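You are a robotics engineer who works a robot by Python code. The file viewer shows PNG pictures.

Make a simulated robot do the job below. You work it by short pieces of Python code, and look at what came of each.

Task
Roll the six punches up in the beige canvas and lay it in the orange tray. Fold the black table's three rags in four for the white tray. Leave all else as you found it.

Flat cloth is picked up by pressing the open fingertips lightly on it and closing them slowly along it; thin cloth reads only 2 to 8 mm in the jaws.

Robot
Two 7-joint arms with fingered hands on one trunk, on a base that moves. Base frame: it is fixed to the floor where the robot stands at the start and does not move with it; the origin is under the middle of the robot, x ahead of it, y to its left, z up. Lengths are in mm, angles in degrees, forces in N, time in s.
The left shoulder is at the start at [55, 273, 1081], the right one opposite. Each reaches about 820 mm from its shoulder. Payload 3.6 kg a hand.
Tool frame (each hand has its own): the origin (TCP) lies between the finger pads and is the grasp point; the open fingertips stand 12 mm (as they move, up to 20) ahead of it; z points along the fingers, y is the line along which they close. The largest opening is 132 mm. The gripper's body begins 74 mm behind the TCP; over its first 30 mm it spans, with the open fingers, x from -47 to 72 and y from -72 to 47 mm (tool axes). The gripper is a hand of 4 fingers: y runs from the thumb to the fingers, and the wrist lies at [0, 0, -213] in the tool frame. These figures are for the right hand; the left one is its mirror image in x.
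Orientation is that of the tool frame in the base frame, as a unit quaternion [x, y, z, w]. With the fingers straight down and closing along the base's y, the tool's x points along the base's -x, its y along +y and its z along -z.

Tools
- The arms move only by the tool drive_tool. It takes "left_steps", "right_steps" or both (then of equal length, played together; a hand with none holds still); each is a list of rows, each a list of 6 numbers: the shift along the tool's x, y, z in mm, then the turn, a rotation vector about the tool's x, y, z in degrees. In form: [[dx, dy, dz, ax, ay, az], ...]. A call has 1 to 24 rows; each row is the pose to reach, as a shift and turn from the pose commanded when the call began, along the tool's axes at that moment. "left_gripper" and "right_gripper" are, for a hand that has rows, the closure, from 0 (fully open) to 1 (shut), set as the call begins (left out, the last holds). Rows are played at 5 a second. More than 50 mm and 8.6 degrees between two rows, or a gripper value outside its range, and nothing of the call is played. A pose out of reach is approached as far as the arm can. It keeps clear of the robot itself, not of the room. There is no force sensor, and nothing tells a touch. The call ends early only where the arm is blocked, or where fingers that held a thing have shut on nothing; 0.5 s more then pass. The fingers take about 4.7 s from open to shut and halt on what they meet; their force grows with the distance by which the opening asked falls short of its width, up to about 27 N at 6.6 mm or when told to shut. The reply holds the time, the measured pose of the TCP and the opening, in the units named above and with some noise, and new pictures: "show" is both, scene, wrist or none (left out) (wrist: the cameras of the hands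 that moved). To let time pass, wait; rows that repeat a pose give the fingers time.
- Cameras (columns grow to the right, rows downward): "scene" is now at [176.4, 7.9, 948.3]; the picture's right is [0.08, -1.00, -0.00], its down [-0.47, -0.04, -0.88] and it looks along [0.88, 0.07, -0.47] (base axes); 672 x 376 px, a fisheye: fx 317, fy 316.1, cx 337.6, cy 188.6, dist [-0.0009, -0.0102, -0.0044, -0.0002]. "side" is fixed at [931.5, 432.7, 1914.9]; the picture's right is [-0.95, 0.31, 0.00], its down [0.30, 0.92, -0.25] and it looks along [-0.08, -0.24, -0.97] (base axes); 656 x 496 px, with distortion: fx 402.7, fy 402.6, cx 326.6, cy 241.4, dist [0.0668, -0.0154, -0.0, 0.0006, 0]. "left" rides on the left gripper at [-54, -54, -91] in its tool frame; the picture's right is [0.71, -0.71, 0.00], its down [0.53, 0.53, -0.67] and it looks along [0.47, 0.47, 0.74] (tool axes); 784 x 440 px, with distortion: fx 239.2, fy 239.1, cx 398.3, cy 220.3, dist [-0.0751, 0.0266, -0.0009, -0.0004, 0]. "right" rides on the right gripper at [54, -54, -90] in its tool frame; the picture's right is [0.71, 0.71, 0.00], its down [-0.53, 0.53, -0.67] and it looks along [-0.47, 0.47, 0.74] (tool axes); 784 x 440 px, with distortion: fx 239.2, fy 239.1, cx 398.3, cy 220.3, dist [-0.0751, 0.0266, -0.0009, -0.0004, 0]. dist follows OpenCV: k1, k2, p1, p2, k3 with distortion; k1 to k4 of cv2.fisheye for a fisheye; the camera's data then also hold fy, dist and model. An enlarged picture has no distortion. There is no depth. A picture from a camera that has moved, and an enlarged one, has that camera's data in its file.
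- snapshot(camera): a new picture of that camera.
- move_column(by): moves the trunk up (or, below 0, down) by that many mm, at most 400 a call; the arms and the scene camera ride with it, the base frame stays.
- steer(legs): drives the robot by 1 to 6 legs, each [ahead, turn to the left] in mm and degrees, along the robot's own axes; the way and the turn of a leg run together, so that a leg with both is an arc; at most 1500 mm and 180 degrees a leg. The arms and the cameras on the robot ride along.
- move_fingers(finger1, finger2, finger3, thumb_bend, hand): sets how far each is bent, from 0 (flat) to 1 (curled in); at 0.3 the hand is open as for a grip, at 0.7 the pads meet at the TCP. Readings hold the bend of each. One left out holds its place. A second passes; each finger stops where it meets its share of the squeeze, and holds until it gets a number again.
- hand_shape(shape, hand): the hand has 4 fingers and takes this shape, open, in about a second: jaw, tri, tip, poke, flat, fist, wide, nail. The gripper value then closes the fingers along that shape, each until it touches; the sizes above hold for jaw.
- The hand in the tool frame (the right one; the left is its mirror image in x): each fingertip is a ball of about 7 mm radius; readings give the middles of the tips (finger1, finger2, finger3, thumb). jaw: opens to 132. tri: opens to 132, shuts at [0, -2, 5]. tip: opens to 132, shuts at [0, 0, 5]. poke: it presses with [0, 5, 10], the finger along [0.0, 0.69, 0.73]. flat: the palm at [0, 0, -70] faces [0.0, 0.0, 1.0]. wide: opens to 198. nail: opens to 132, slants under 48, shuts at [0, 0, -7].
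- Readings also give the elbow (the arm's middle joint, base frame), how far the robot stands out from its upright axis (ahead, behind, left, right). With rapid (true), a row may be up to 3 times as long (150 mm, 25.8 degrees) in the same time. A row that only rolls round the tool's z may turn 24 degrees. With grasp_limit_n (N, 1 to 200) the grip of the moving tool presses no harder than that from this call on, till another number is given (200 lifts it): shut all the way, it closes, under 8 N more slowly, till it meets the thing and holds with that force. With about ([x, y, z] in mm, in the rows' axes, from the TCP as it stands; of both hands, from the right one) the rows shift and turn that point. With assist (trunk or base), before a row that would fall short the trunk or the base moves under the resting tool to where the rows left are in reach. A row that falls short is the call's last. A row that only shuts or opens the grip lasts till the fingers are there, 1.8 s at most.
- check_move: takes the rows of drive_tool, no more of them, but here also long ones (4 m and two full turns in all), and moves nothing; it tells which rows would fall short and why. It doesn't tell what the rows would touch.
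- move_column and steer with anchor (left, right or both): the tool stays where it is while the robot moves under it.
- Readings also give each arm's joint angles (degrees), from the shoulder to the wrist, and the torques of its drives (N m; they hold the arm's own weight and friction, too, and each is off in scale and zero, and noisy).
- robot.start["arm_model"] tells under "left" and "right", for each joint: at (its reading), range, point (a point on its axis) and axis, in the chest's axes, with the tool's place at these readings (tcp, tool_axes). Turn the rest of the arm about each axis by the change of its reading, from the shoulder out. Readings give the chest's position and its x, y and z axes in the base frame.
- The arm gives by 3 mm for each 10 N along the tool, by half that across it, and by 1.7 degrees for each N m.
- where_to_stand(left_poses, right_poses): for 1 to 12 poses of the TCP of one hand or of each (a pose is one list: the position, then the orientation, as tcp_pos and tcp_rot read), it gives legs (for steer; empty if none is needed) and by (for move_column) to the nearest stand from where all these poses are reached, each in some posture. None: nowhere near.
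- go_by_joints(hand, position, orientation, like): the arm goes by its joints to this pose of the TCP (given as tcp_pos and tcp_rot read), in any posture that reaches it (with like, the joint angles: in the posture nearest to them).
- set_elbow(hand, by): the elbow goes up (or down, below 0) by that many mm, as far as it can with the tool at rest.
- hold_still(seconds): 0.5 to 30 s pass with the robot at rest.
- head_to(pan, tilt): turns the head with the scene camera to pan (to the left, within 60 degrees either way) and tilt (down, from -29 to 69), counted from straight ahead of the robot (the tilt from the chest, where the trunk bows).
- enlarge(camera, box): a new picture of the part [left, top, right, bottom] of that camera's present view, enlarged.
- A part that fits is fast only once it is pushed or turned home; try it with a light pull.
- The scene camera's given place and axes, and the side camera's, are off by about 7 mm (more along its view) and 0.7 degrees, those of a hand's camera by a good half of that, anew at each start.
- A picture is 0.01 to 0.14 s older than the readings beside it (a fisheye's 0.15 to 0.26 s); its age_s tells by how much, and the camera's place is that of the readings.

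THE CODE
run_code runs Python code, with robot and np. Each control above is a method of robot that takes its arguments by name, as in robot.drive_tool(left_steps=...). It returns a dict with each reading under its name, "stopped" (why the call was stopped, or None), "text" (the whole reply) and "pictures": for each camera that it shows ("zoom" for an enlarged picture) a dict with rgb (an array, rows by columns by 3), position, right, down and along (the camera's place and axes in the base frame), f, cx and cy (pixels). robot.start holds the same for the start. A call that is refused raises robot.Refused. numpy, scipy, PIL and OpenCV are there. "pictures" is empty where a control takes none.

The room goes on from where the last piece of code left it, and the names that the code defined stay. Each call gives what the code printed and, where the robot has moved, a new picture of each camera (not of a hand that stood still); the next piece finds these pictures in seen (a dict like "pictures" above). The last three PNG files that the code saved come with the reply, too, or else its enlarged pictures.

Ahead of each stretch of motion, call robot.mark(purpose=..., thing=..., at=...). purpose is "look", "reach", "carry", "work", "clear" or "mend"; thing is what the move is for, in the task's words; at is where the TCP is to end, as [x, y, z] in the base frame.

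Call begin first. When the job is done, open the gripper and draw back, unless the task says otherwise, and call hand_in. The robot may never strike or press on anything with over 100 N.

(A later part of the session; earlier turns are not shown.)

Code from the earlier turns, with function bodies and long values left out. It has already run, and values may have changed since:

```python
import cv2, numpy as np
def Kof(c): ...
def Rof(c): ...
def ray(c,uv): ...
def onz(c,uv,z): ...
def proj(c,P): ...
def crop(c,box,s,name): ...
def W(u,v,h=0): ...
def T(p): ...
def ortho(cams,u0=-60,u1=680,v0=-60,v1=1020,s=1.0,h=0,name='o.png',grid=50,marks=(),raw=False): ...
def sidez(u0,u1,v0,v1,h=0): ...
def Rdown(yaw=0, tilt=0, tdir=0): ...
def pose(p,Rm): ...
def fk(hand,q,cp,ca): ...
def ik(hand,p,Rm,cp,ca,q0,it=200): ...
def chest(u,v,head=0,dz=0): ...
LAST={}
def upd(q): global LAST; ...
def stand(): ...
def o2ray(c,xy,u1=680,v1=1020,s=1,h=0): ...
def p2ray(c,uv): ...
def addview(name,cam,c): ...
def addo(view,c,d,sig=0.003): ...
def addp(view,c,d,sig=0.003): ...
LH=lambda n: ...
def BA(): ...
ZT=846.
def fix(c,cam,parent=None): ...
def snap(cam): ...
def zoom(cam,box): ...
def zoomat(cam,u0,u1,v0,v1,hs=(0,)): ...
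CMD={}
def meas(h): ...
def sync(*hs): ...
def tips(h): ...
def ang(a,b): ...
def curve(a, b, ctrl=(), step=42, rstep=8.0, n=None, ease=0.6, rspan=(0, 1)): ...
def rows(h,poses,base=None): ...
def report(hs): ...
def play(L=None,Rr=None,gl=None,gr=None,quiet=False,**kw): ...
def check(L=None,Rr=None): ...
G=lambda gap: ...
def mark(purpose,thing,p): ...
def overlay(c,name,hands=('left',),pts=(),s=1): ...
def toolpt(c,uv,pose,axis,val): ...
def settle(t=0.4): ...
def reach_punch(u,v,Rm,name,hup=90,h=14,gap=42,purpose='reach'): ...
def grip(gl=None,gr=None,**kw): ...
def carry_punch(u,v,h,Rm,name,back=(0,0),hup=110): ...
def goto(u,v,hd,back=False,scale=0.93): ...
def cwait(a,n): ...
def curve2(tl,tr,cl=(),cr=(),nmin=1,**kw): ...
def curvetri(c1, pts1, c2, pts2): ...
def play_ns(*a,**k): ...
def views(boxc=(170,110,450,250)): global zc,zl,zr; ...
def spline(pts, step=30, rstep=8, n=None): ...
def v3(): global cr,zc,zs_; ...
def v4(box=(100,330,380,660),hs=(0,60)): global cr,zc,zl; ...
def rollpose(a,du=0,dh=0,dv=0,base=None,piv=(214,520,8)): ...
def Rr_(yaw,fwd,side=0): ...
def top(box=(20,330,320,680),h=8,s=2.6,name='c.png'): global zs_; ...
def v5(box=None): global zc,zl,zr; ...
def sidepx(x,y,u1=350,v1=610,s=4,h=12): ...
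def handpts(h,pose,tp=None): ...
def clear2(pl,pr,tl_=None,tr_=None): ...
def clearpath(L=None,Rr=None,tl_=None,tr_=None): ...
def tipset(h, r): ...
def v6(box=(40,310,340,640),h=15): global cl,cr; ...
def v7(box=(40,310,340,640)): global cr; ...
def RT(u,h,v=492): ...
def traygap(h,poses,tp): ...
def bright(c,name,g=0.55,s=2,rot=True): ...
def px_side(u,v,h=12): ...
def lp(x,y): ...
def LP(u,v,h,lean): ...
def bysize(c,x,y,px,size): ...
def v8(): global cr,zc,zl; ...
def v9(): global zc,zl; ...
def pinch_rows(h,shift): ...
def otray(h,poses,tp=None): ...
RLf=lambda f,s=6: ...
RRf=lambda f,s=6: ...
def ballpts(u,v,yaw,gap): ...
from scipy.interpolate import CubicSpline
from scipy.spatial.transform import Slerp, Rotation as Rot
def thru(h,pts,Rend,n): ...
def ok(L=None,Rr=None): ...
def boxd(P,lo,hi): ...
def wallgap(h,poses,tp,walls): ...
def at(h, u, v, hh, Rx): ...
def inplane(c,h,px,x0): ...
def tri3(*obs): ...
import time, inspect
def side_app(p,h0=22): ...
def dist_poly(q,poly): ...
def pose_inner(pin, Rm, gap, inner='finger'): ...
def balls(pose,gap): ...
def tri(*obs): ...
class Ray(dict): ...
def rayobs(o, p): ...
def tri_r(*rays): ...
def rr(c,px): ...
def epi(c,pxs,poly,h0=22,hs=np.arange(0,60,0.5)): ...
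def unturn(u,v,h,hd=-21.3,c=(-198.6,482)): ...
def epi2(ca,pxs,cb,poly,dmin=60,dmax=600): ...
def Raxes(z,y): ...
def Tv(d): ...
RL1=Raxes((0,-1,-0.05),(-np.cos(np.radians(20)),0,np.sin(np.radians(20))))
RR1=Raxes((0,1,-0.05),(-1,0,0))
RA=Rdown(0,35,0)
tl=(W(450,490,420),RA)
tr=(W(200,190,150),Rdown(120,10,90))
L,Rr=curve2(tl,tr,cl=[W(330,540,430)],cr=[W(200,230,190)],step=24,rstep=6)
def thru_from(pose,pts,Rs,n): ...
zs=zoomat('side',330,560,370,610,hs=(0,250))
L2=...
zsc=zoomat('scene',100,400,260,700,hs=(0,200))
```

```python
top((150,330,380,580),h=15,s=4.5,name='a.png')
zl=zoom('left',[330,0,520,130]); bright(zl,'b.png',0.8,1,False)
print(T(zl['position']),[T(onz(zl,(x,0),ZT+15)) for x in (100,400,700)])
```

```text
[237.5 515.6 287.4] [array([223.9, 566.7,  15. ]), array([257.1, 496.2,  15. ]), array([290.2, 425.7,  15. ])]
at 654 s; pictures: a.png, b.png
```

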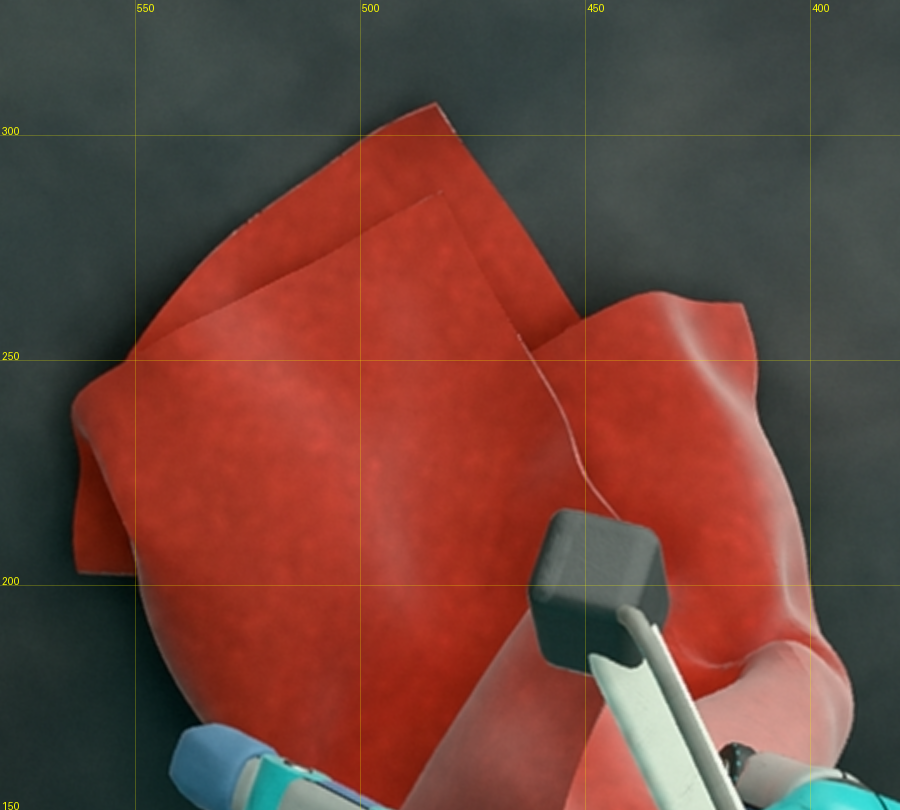

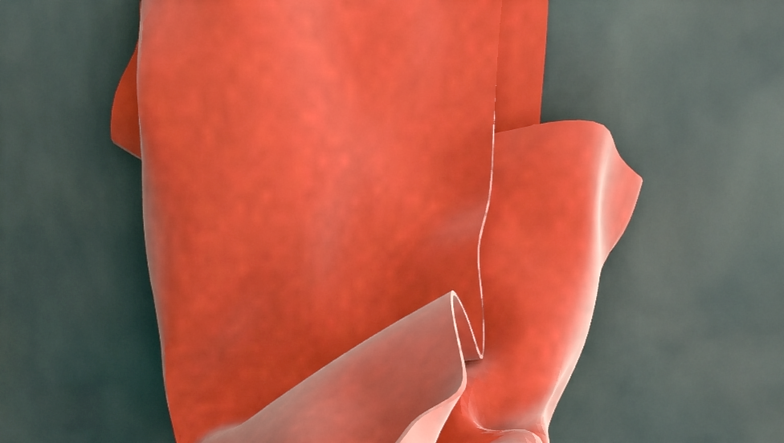

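```python
tl=(W(320,520,410),Rdown(-30,35,-30))
def Rhor(hd,roll=0,pitch=0,hand='right'):
    # level hand pointing to table heading hd; closing axis level; thumb on the far side for hd=+-90; roll tips the upper side finger to the thumb's side
    a=np.radians(hd);p=np.radians(pitch);z=np.array([np.cos(a)*np.cos(p),np.sin(a)*np.cos(p),-np.sin(p)])
    s=1 if hand=='right' else -1
    y=s*np.array([-np.sin(a),np.cos(a),0]);up=s*np.cross(z,y)
    r=np.radians(roll);return Raxes(z,y*np.cos(r)+up*np.sin(r))
print(ang(Rhor(-90,20,3,'left'),RL1),ang(Rhor(90,0,3),RR1))
tr=(W(280,350,165),Rhor(65,0,10))
L,Rr=curve2(tl,tr,cl=[W(215,490,390)],cr=[W(230,250,190)],step=22,rstep=6)
print(len(L),ok(L,Rr)[:400],clearpath(L,Rr))
```

```text
0.13950028416309948 0.13759477388825486
20 every row is in reach
left fingertips at the last pose, as now bent (base frame): [[891.0, 204.0, 1305.0], [846.0, 250.0, 1249.0], [795.0, 290.0, 1210.0], [840.0, 247.0, 1252.0]]
right fingertips at the last pose, as now bent (base frame): [[751.0, 74.0, 920.0], [745.0, 115.0, 1010.0], [769.0, 99.0, 1107.0], [791.0, 80.0, 1010.0]]
 [125, 124, 123, 124, 126, 129, 132, 137, 142, 144, 147, 151, 156, 162, 168, 174, 179, 185, 190, 194]
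at 654 s; pictures: scene, side
```

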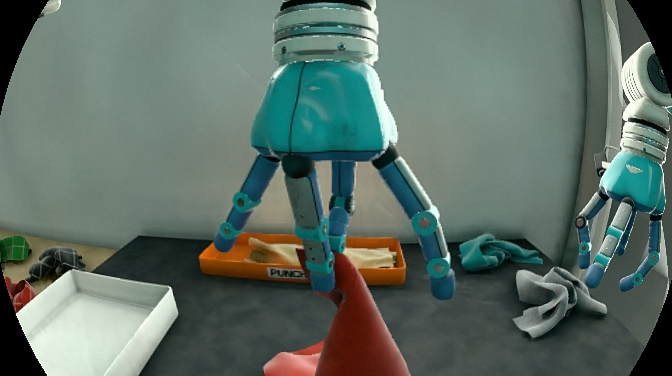

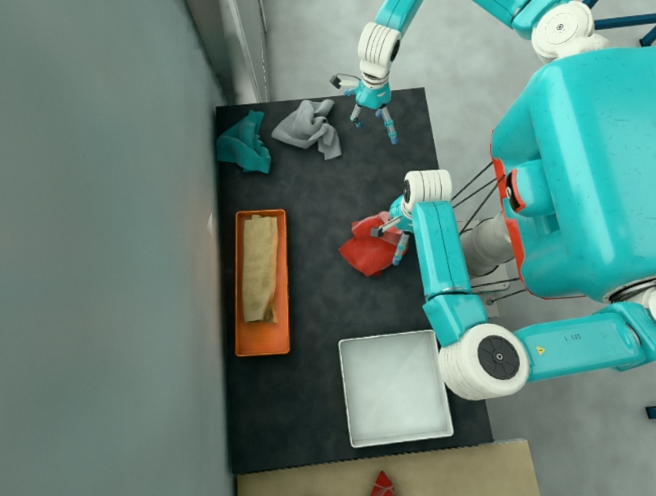

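```python
mark('reach','red rag',tr[0])
play_ns(L,Rr,gr=G(40))
time.sleep(2.5)
zsc=zoomat('scene',260,380,400,620,hs=(0,430)); bright(zsc,'a.png',0.7,1,False)
zl=zoom('left',[340,90,560,260]); bright(zl,'b.png',0.9,1,False)
zr=snap('right'); bright(zr,'c.png',0.8,2,False)
```

```text
left tcp [320.7 519.7 409.9] err [ 0.7 -0.3 -0.1] rot err 0.4 gap 0.0 tip h [459.1 402.1 363.4 406.6] q [106.  48. -68.  96. -91.  76. -44.]
right tcp [280.2 350.8 165.4] err [0.2 0.8 0.4] rot err 0.3 gap 39.6 tip h [ 75.2 164.9 261.8 164.6] q [ 25.  49. -35. 110. -76.  25.  39.]
at 663 s; pictures: scene, right, left, side, a.png, b.png, c.png
```

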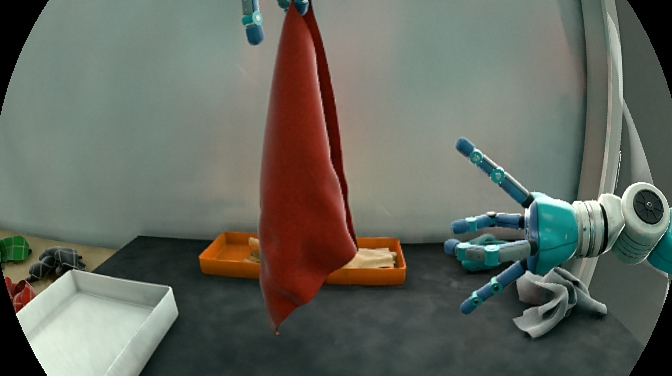

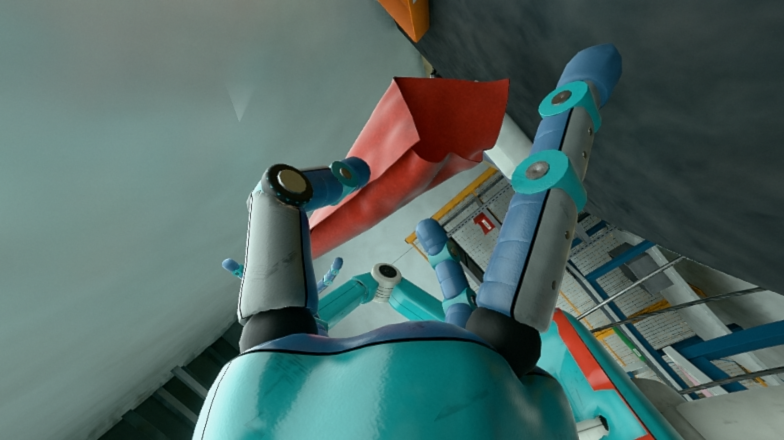

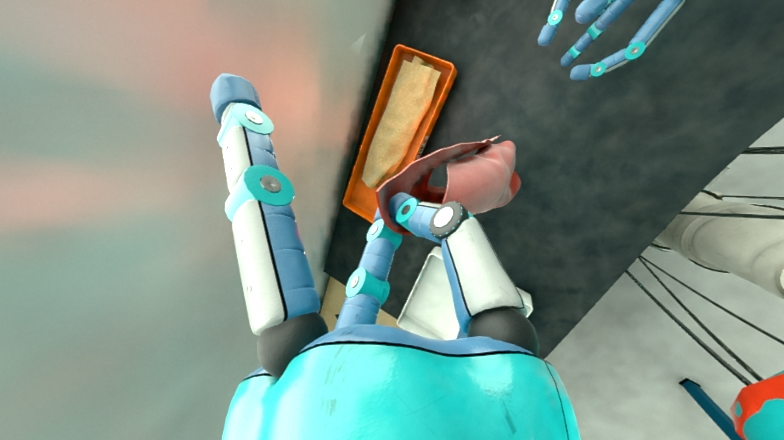

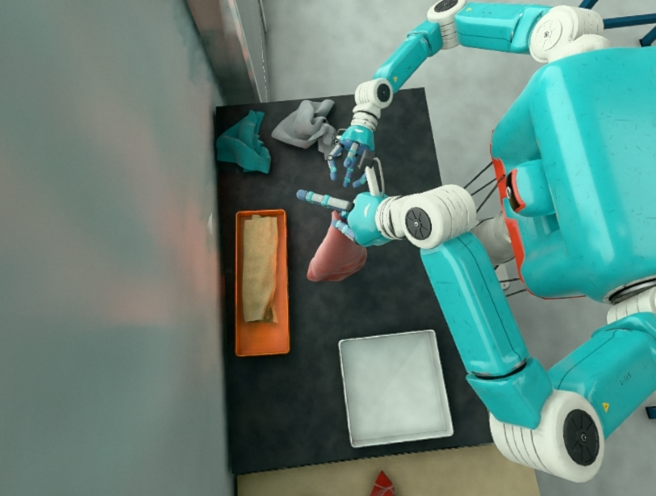

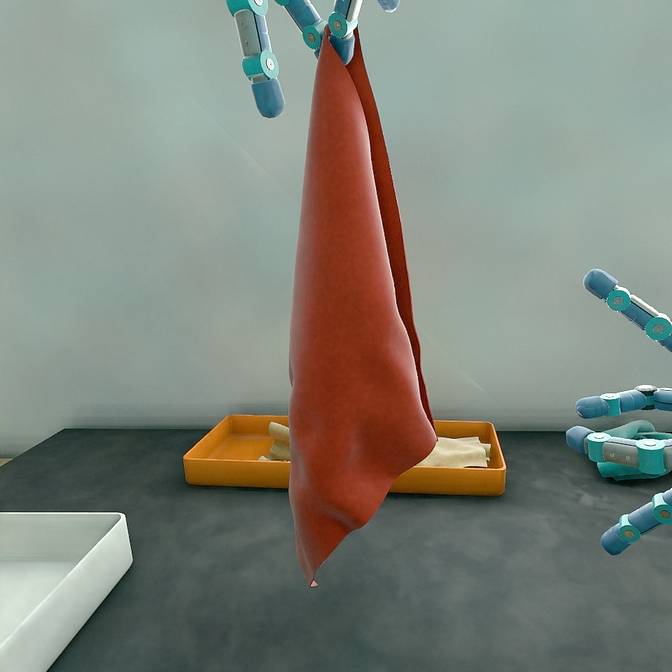

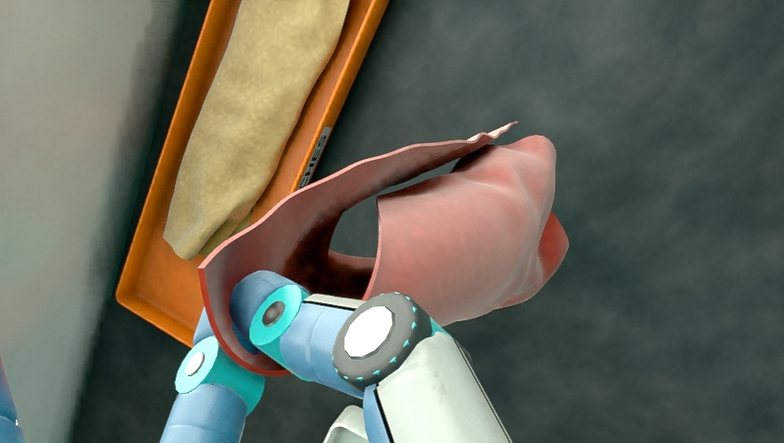

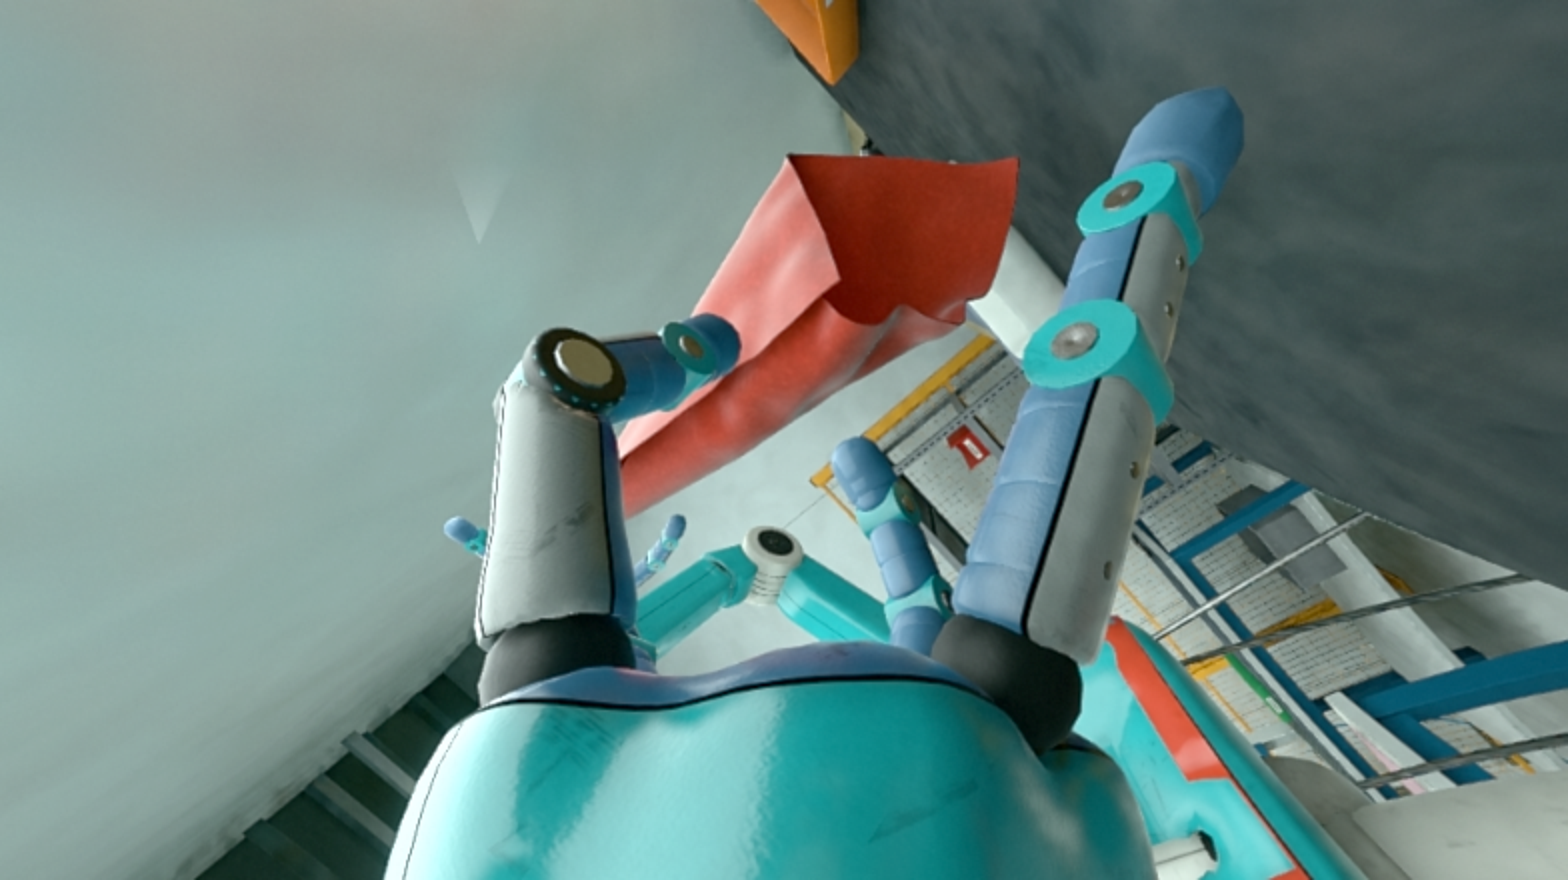

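```python
zr=zoom('right',[350,65,490,185]); bright(zr,'c.png',0.8,1,False)
zl=zoom('left',[440,115,540,195]); bright(zl,'b.png',0.9,1,False)
zsc=zoom('scene',[290,180,390,290]); bright(zsc,'a.png',0.7,1,False)
def redmask(c): a=c['rgb'].astype(float); return (a[...,0]>a[...,1]*1.25+8)&(a[...,0]>a[...,2]*1.25+8)
for i in range(5):
    c=snap('scene'); m=redmask(c)[150:225,230:400]; xs=np.nonzero(m)[1]; print(round(xs.mean(),2),xs.min(),xs.max()); time.sleep(0.1)
```

```text
73.78 30 122
73.8 30 122
73.8 30 122
73.81 30 122
73.79 30 122
at 663 s; pictures: c.png, b.png, a.png
```

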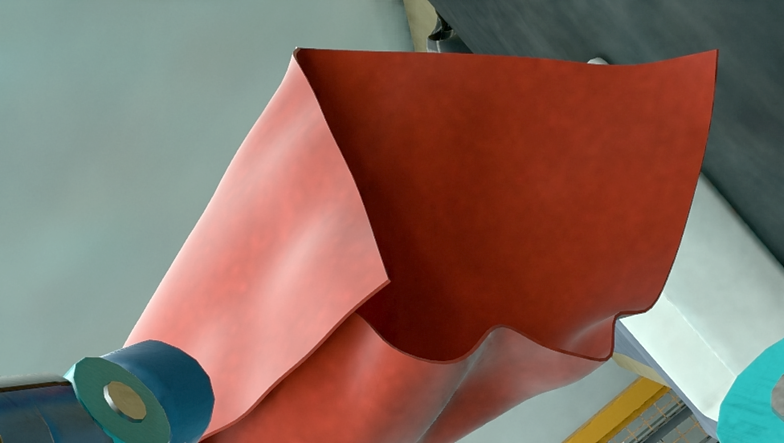

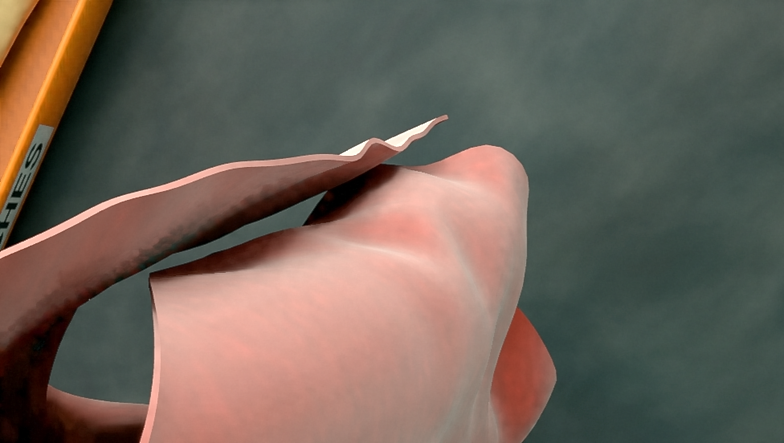

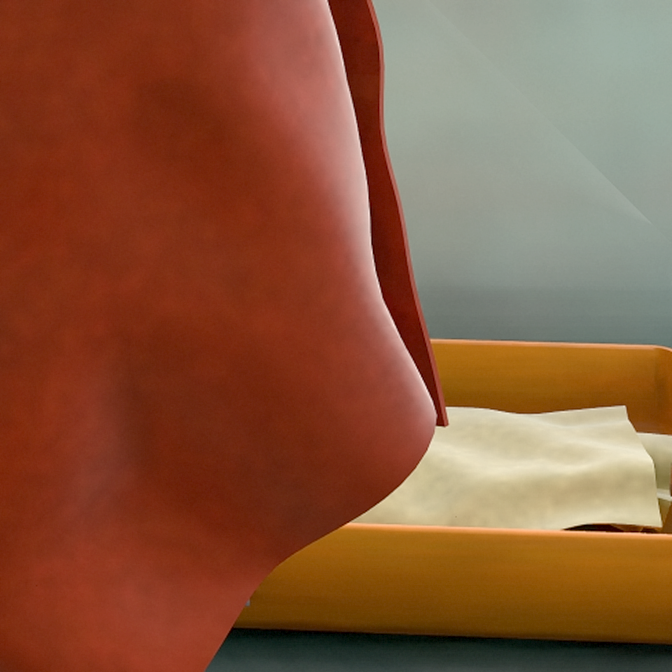

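```python
print('K2 head+right',tri_r(rr(zsc,(445,425)),rr(zr,(388,281))),'right+left',tri_r(rr(zl,(446,118)),rr(zr,(388,281))))
print('hem up'); epi2(zr,[(350,315),(300,360),(255,408),(215,433)],zl,[(446,118),(420,138),(400,150),(375,141),(350,158),(310,156),(230,166),(110,203),(0,250)],120,400)
print('hem up head'); epi2(zsc,[(432,350),(405,230),(385,130),(375,20)],zr,[(388,281),(350,315),(300,360),(255,408),(200,440),(100,520)],200,450)
print('lobe bottom'); epi2(zr,[(362,316),(400,350),(440,362),(470,350)],zl,[(380,165),(420,167),(455,154),(485,146),(515,153),(528,180)],120,400)
print('K2 lobe',T(onz(zr,(297,48),ZT+130)),T(onz(zr,(297,48),ZT+120)))
print(T(zr['position']),T(zl['position']))
zs=zoomat('side',250,400,440,600,hs=(100,250)); bright(zs,'c.png',0.8,1,False)
```

```text
K2 head+right (array([306.7, 452.3, 137.5]), [2.5, 2.5]) right+left (array([306.9, 452.2, 139.7]), [0.8, 0.8])
hem up
(350, 315) 0.2 [309.4 459.8 152.8]
(300, 360) 0.9 [311.  463.9 171. ]
(255, 408) 0.5 [310.8 464.8 189.6]
(215, 433) 0.2 [314.1 465.1 203.1]
hem up head
(432, 350) 0.9 [308.5 455.1 149.3]
(405, 230) 0.4 [310.7 460.4 172.5]
(385, 130) 0.9 [311.6 464.3 191.7]
(375, 20) 0.3 [316.2 466.3 211.4]
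lobe bottom
(362, 316) 0.2 [307.5 466.1 151.4]
(400, 350) 0.8 [293.9 456.  149.2]
(440, 362) 0.3 [284.7 456.5 144.1]
(470, 350) 0.7 [281.6 458.4 136.8]
K2 lobe [260.2 146.9 130. ] [355.9 440.8 120. ]
[288.8 234.7 127. ] [286.5 474.2 518.3]
at 663 s; pictures: c.png
```

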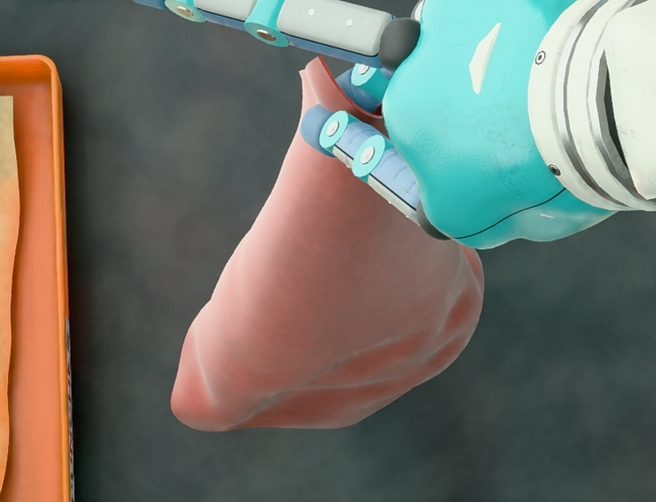

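```python
for px in [(446,118),(400,134),(345,153)]: print(T(onz(zl,px,ZT+137)))
for px in [(305,225),(380,165),(440,185),(340,235),(250,245),(150,275)]: print(px,[T(onz(zl,px,ZT+h)).tolist() for h in (150,180,220)])
Rg=Rhor(78,15,10)
g=38
pts=[(280,443,172),(303,466,169),(316.5,480,165)]
P=[pose_inner(p,Rg,g) for p in pts]
Rr=curve(CMD['right'],P[0],step=22)[:-1]+[P[0]]+[(P[0][0]+(P[1][0]-P[0][0])*x,Rg) for x in (0.4,0.75,1)]+[(P[1][0]+(P[2][0]-P[1][0])*x,Rg) for x in (0.45,0.8,1)]
for p in Rr: print(np.round(balls(p,g),0).tolist())
print(ok(None,Rr)[:40],clearpath([CMD['left']]*len(Rr),Rr))
```

```text
[306.2 452.2 137. ]
[315.1 459.5 137. ]
[326.  468.6 137. ]
(305, 225) [[326.07317763862784, 488.8298834299619, 150.0], [322.85119888401715, 487.6378588151687, 180.0], [318.55522721120275, 486.0484926621111, 220.0]]
(380, 165) [[315.2137575123633, 468.5092880803447, 150.0], [312.87642764597905, 468.97265499429983, 180.0], [309.7599878241334, 469.5904775462401, 220.0]]
(440, 185) [[299.40955263282626, 467.9073701453117, 150.0], [298.35969227341593, 468.4197715404675, 180.0], [296.9598784608688, 469.1029734006751, 220.0]]
(340, 235) [[316.60077111368, 487.91250463821297, 150.0], [314.15044994333164, 486.7952131232323, 180.0], [310.8833550495339, 485.3054911032582, 220.0]]
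(250, 245) [[337.24823432925206, 498.81776012298866, 150.0], [333.11589375400257, 496.81208580043074, 180.0], [327.60610632033644, 494.1378533703536, 220.0]]
(150, 275) [[359.49594269189345, 516.446639588838, 150.0], [353.55122077033286, 513.004850958259, 180.0], [345.6249248749187, 508.4157994508202, 220.0]]
[[263.0, 380.0, 165.0], [310.0, 360.0, 163.0]]
[[267.0, 396.0, 167.0], [315.0, 378.0, 162.0]]
[[271.0, 413.0, 169.0], [320.0, 397.0, 161.0]]
[[276.0, 429.0, 171.0], [325.0, 414.0, 160.0]]
[[280.0, 443.0, 172.0], [329.0, 430.0, 159.0]]
[[289.0, 452.0, 171.0], [338.0, 439.0, 158.0]]
[[297.0, 460.0, 170.0], [346.0, 448.0, 156.0]]
[[303.0, 466.0, 169.0], [352.0, 453.0, 156.0]]
[[309.0, 472.0, 167.0], [358.0, 460.0, 154.0]]
[[314.0, 477.0, 166.0], [362.0, 464.0, 153.0]]
[[317.0, 480.0, 165.0], [365.0, 467.0, 152.0]]
every row is in reach
right fingertips a [185, 177, 169, 159, 152, 149, 147, 146, 147, 147, 148]
at 663 s; pictures: scene, side
```

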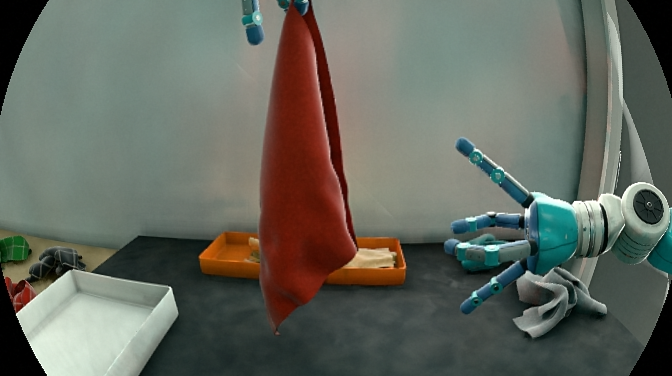

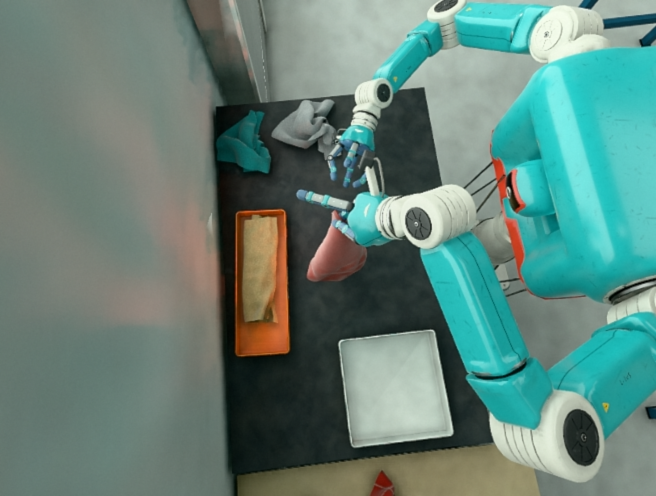

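```python
mark('reach','red rag',Rr[-1][0])
play(None,Rr[:8],gr=G(g))
zr=zoom('right',[300,110,520,290]); bright(zr,'c.png',0.8,1,False)
zl=zoom('left',[440,85,560,195]); bright(zl,'b.png',0.9,1,False)
zsc=zoom('scene',[290,170,420,290]); bright(zsc,'a.png',0.7,1,False)
print(T(tips('right')))
```

```text
right tcp [326.3 455.1 163.7] err [0.1 0.9 0.3] rot err 0.1 gap 38.0 tip h [ 76.6 169.1 256.7 156.6] q [ 41.  32. -41.  86. -66.  38.  40.]
[[298.8 439.2  76.6]
 [302.7 466.1 169.1]
 [352.7 457.1 256.7]
 [350.3 454.5 156.6]]
at 666 s; pictures: scene, right, side, c.png, b.png, a.png
```

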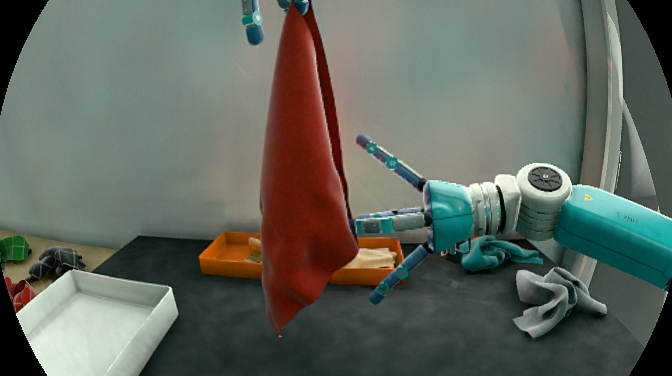

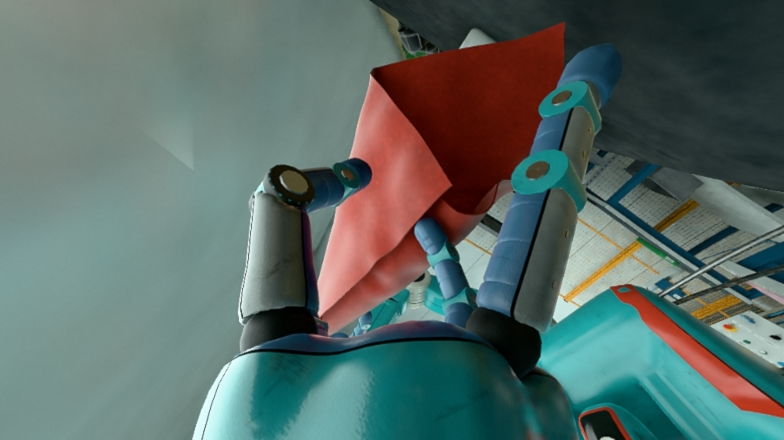

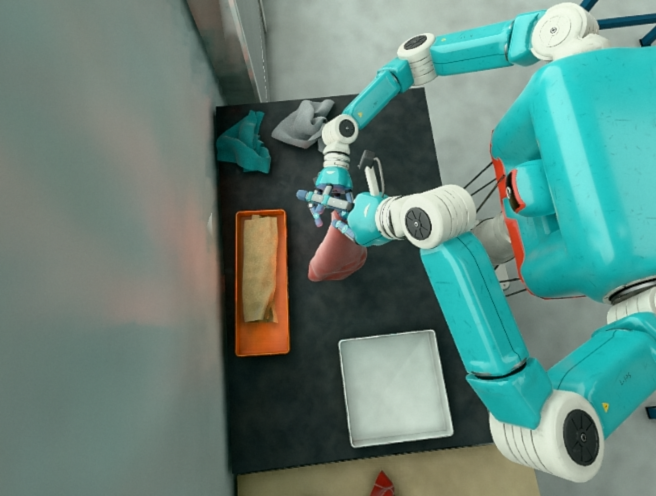

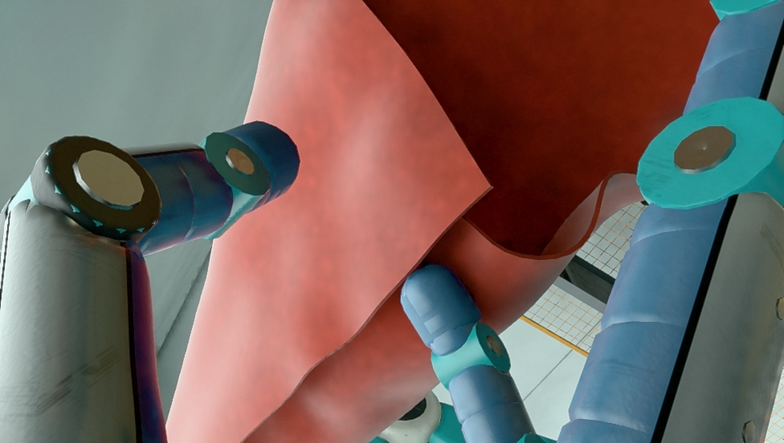

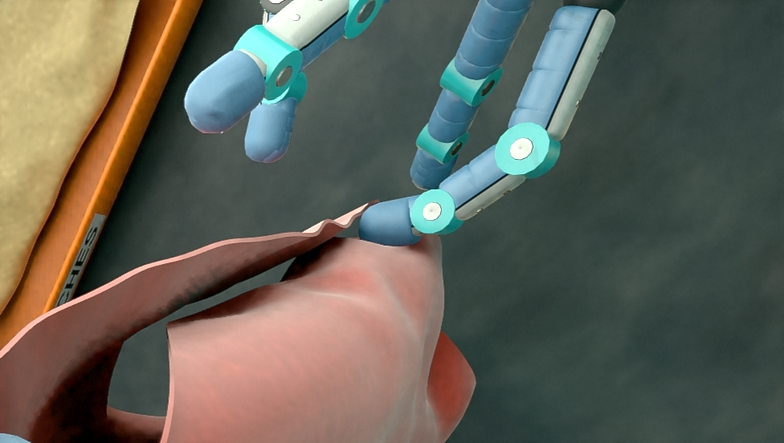

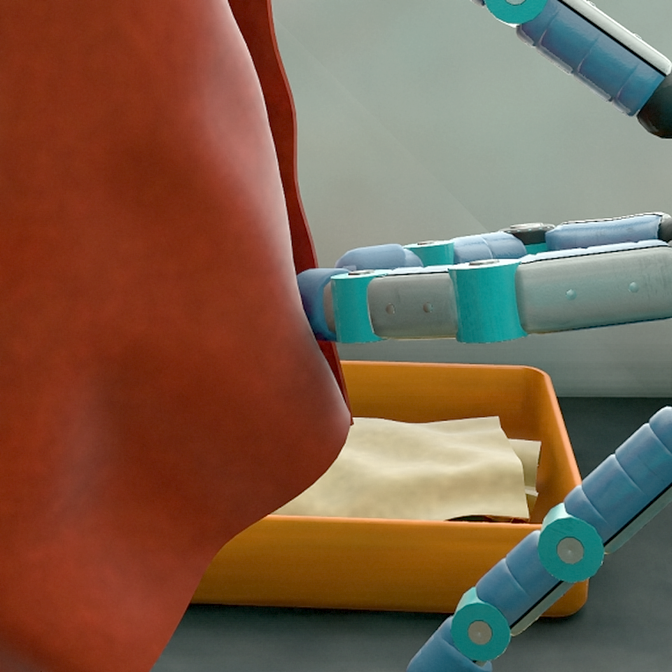

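```python
P2=pose_inner((325,478,164),Rg,g); p0=CMD['right'][0]
mid=pose_inner((312,473,167),Rg,g)[0]
play(None,[((p0+mid)/2,Rg),(mid,Rg),((mid+P2[0])/2,Rg),P2])
zr=zoom('right',[300,110,520,290]); bright(zr,'c.png',0.8,1,False)
zl=zoom('left',[440,85,560,195]); bright(zl,'b.png',0.9,1,False)
print(T(tips('right')))
```

```text
right tcp [348.2 465.8 159. ] err [ 0.1 -0.3  0.6] rot err 0.2 gap 38.0 tip h [ 71.9 164.3 252.  152. ] q [ 44.  28. -40.  79. -65.  40.  37.]
[[320.8 449.9  71.9]
 [324.7 476.9 164.3]
 [374.6 468.  252. ]
 [372.2 465.3 152. ]]
at 668 s; pictures: scene, right, side, c.png, b.png
```

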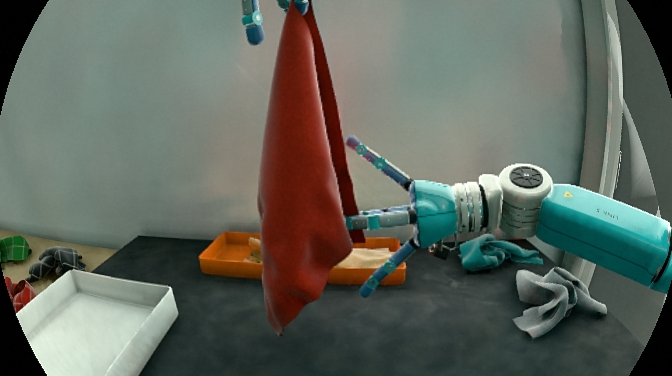

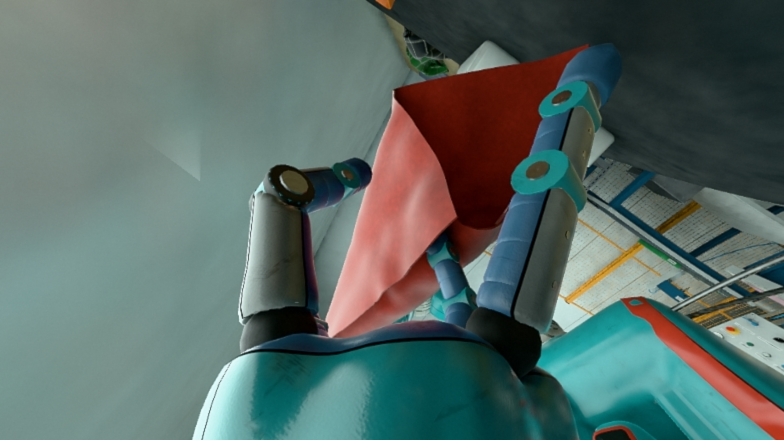

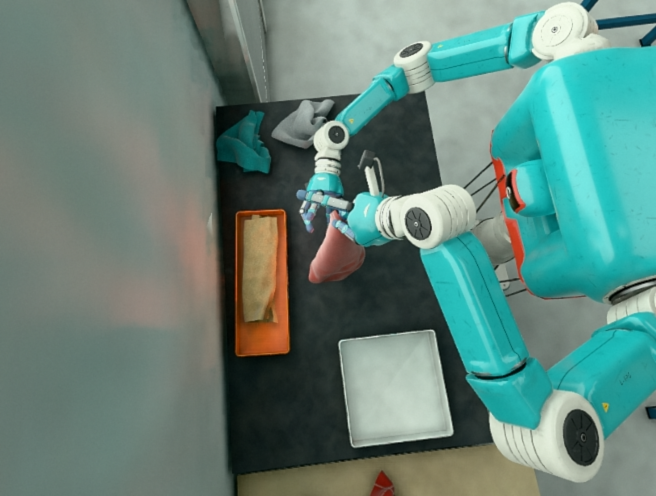

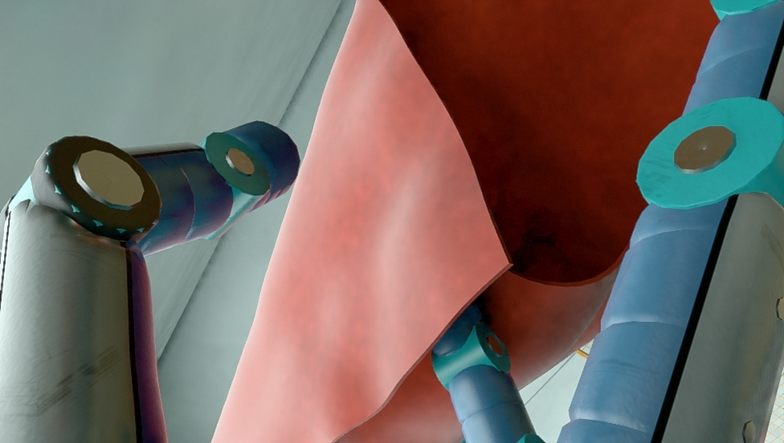

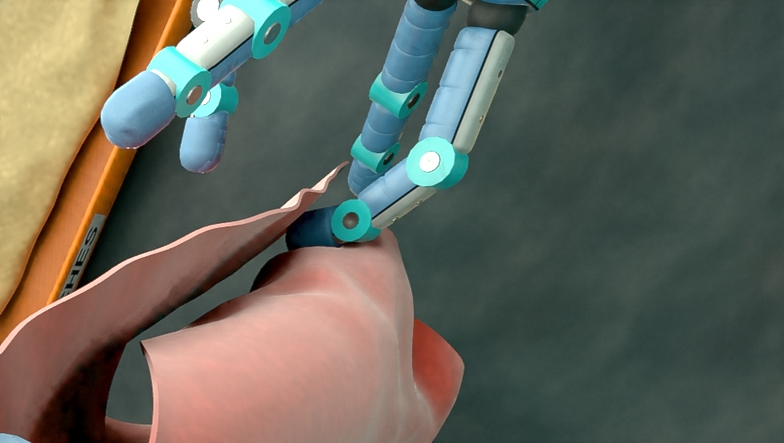

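```python
P3=pose_inner((329.5,483,163.5),Rg,2); p0=CMD['right'][0]
z=Rg.apply([0,0,1]); d=P3[0]-p0; dz=z*(d@z); dl=d-dz
path=[(p0+dz*min(1,(i+1)/2)+dl*min(1,(i+1)/7),Rg) for i in range(10)]
play_ns(None,path,gr=1)
zr=zoom('right',[300,110,520,290]); bright(zr,'c.png',0.8,1,False)
zl=zoom('left',[440,85,560,195]); bright(zl,'b.png',0.9,1,False)
print(T(tips('right')),LAST['right_fingertips'])
```

```text
right tcp [336.8 475.  162.8] err [ 1.  -0.6  0.3] rot err 0.2 gap 0.0 tip h [ 80.1 162.  247.3 159.6] q [ 44.  29. -42.  82. -66.  37.  40.]
[[311.1 463.1  80.1]
 [334.3 486.3 162. ]
 [361.  482.  247.3]
 [345.3 480.6 159.6]] [[87.4, 0.3, -2.1], [0.2, 4.9, 10.6], [-88.1, 0.4, -3.1], [0.0, -7.4, 7.7]]
at 671 s; pictures: scene, right, side, c.png, b.png
```

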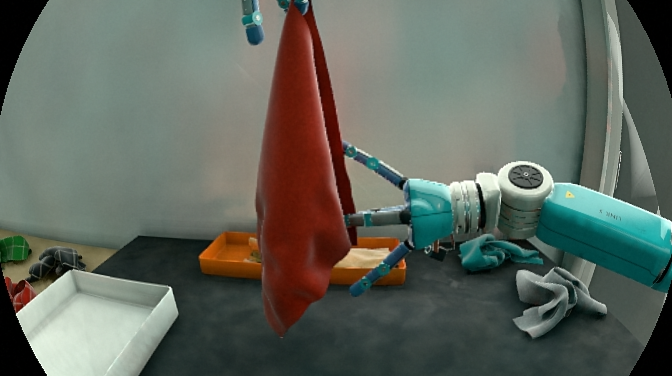

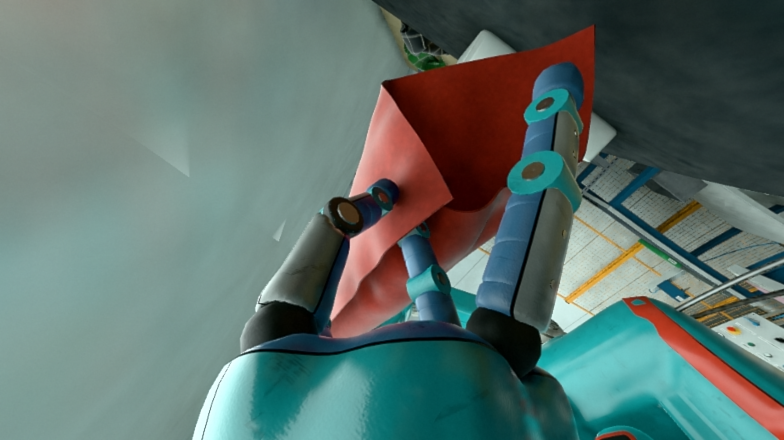

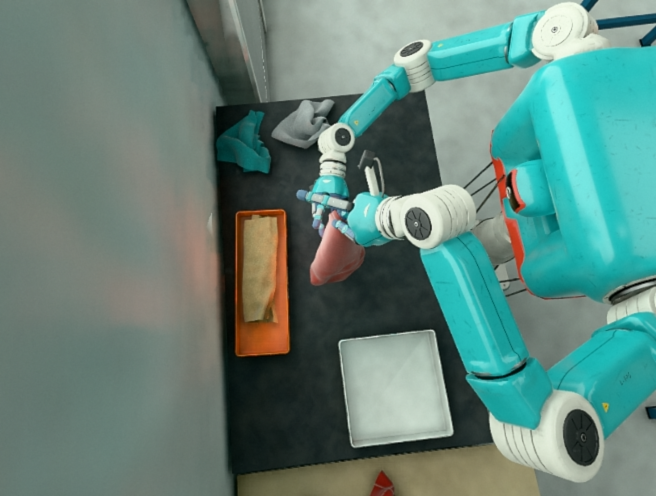

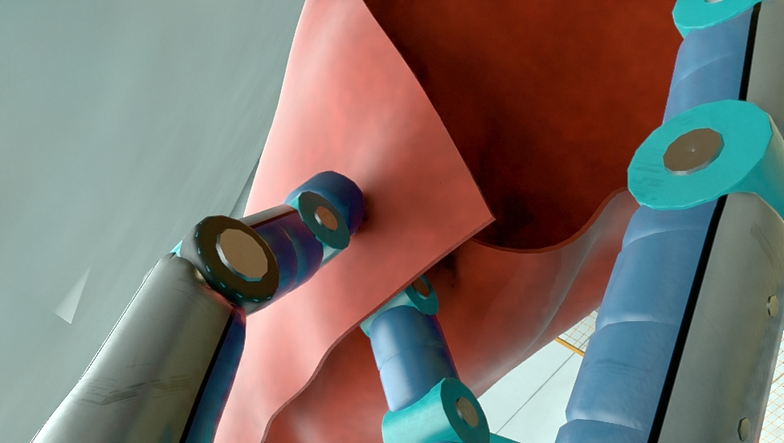

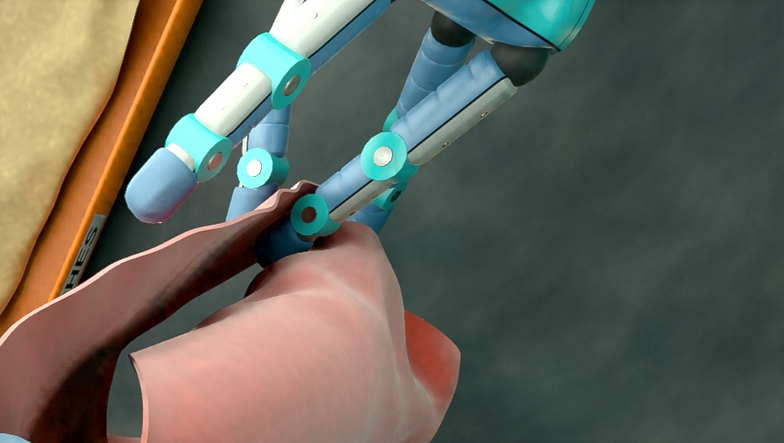

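```python
def pinchpose(p,Rm,d=8): return (W(*p)-Rm.apply([0,0,d]),Rm)
def pp(pose,d=8): return T(pose[0]+pose[1].apply([0,0,d]))
print(np.linalg.norm(pp(CMD['left'])-pp(CMD['right'])))
tl=pinchpose((135,611,312),Rdown(-90,45,-90)); tr=pinchpose((135,371,312),Rdown(90,25,90))
L,Rr=curve2(tl,tr,cl=[W(240,590,410)],cr=[W(270,400,230)],step=20,rstep=5)
print(len(L),ok(L,Rr)[:300],clearpath(L,Rr)); print([round(float(np.linalg.norm(pp(a)-pp(b)))) for a,b in zip(L,Rr)])
```

```text
245.1918602108024
16 every row is in reach
left fingertips at the last pose, as now bent (base frame): [[666.0, 324.0, 1224.0], [681.0, 376.0, 1158.0], [689.0, 432.0, 1108.0], [676.0, 381.0, 1161.0]]
right fingertips at the last pose, as now bent (base frame): [[611.0, 67.0, 1130.0], [623.0, 145.0, 1156.0], [642.0, 215. [144, 139, 136, 133, 130, 128, 126, 126, 120, 112, 106, 101, 98, 96, 96, 97]
[240, 235, 231, 227, 224, 221, 219, 217, 217, 218, 220, 222, 226, 230, 234, 240]
at 671 s; pictures: scene, side
```

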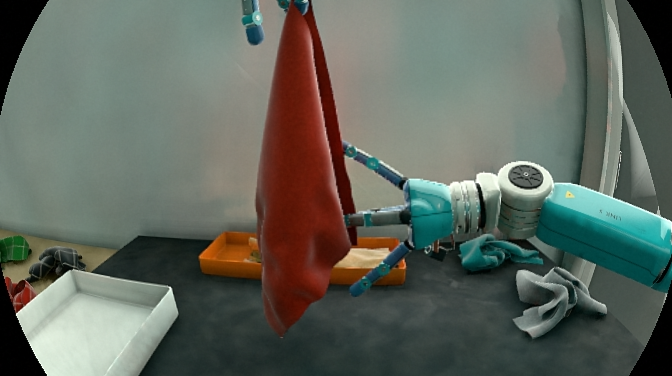

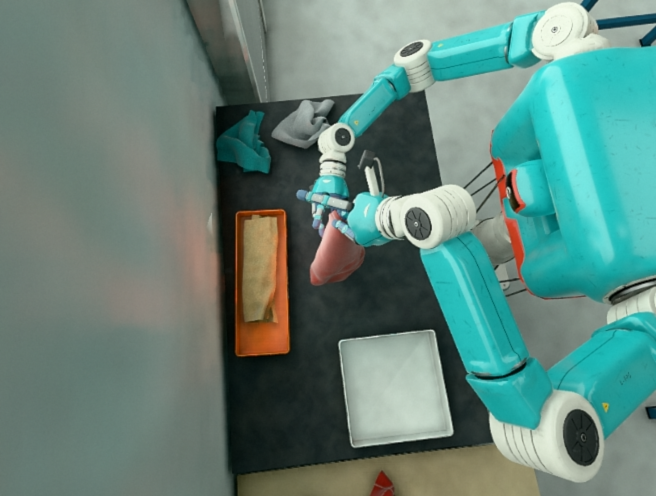

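```python
mark('work','red rag',tl[0])
play_ns(L,Rr)
time.sleep(1.5)
zsc=zoomat('scene',130,140,330,650,hs=(0,360)); bright(zsc,'a.png',0.7,1,False)
```

```text
left tcp [134.5 615.8 318. ] err [-0.5 -0.9  0.3] rot err 0.2 gap 0.0 tip h [378.4 311.6 262.  314.5] q [  67.   81.  -46.  131.  -56.   57. -118.]
right tcp [133.9 367.9 319.2] err [-1.1  0.3 -0.1] rot err 0.3 gap 0.0 tip h [283.2 309.5 347.2 312.4] q [ 84.  60. -50. 126. -70.  78.  88.]
at 677 s; pictures: scene, right, left, side, a.png
```

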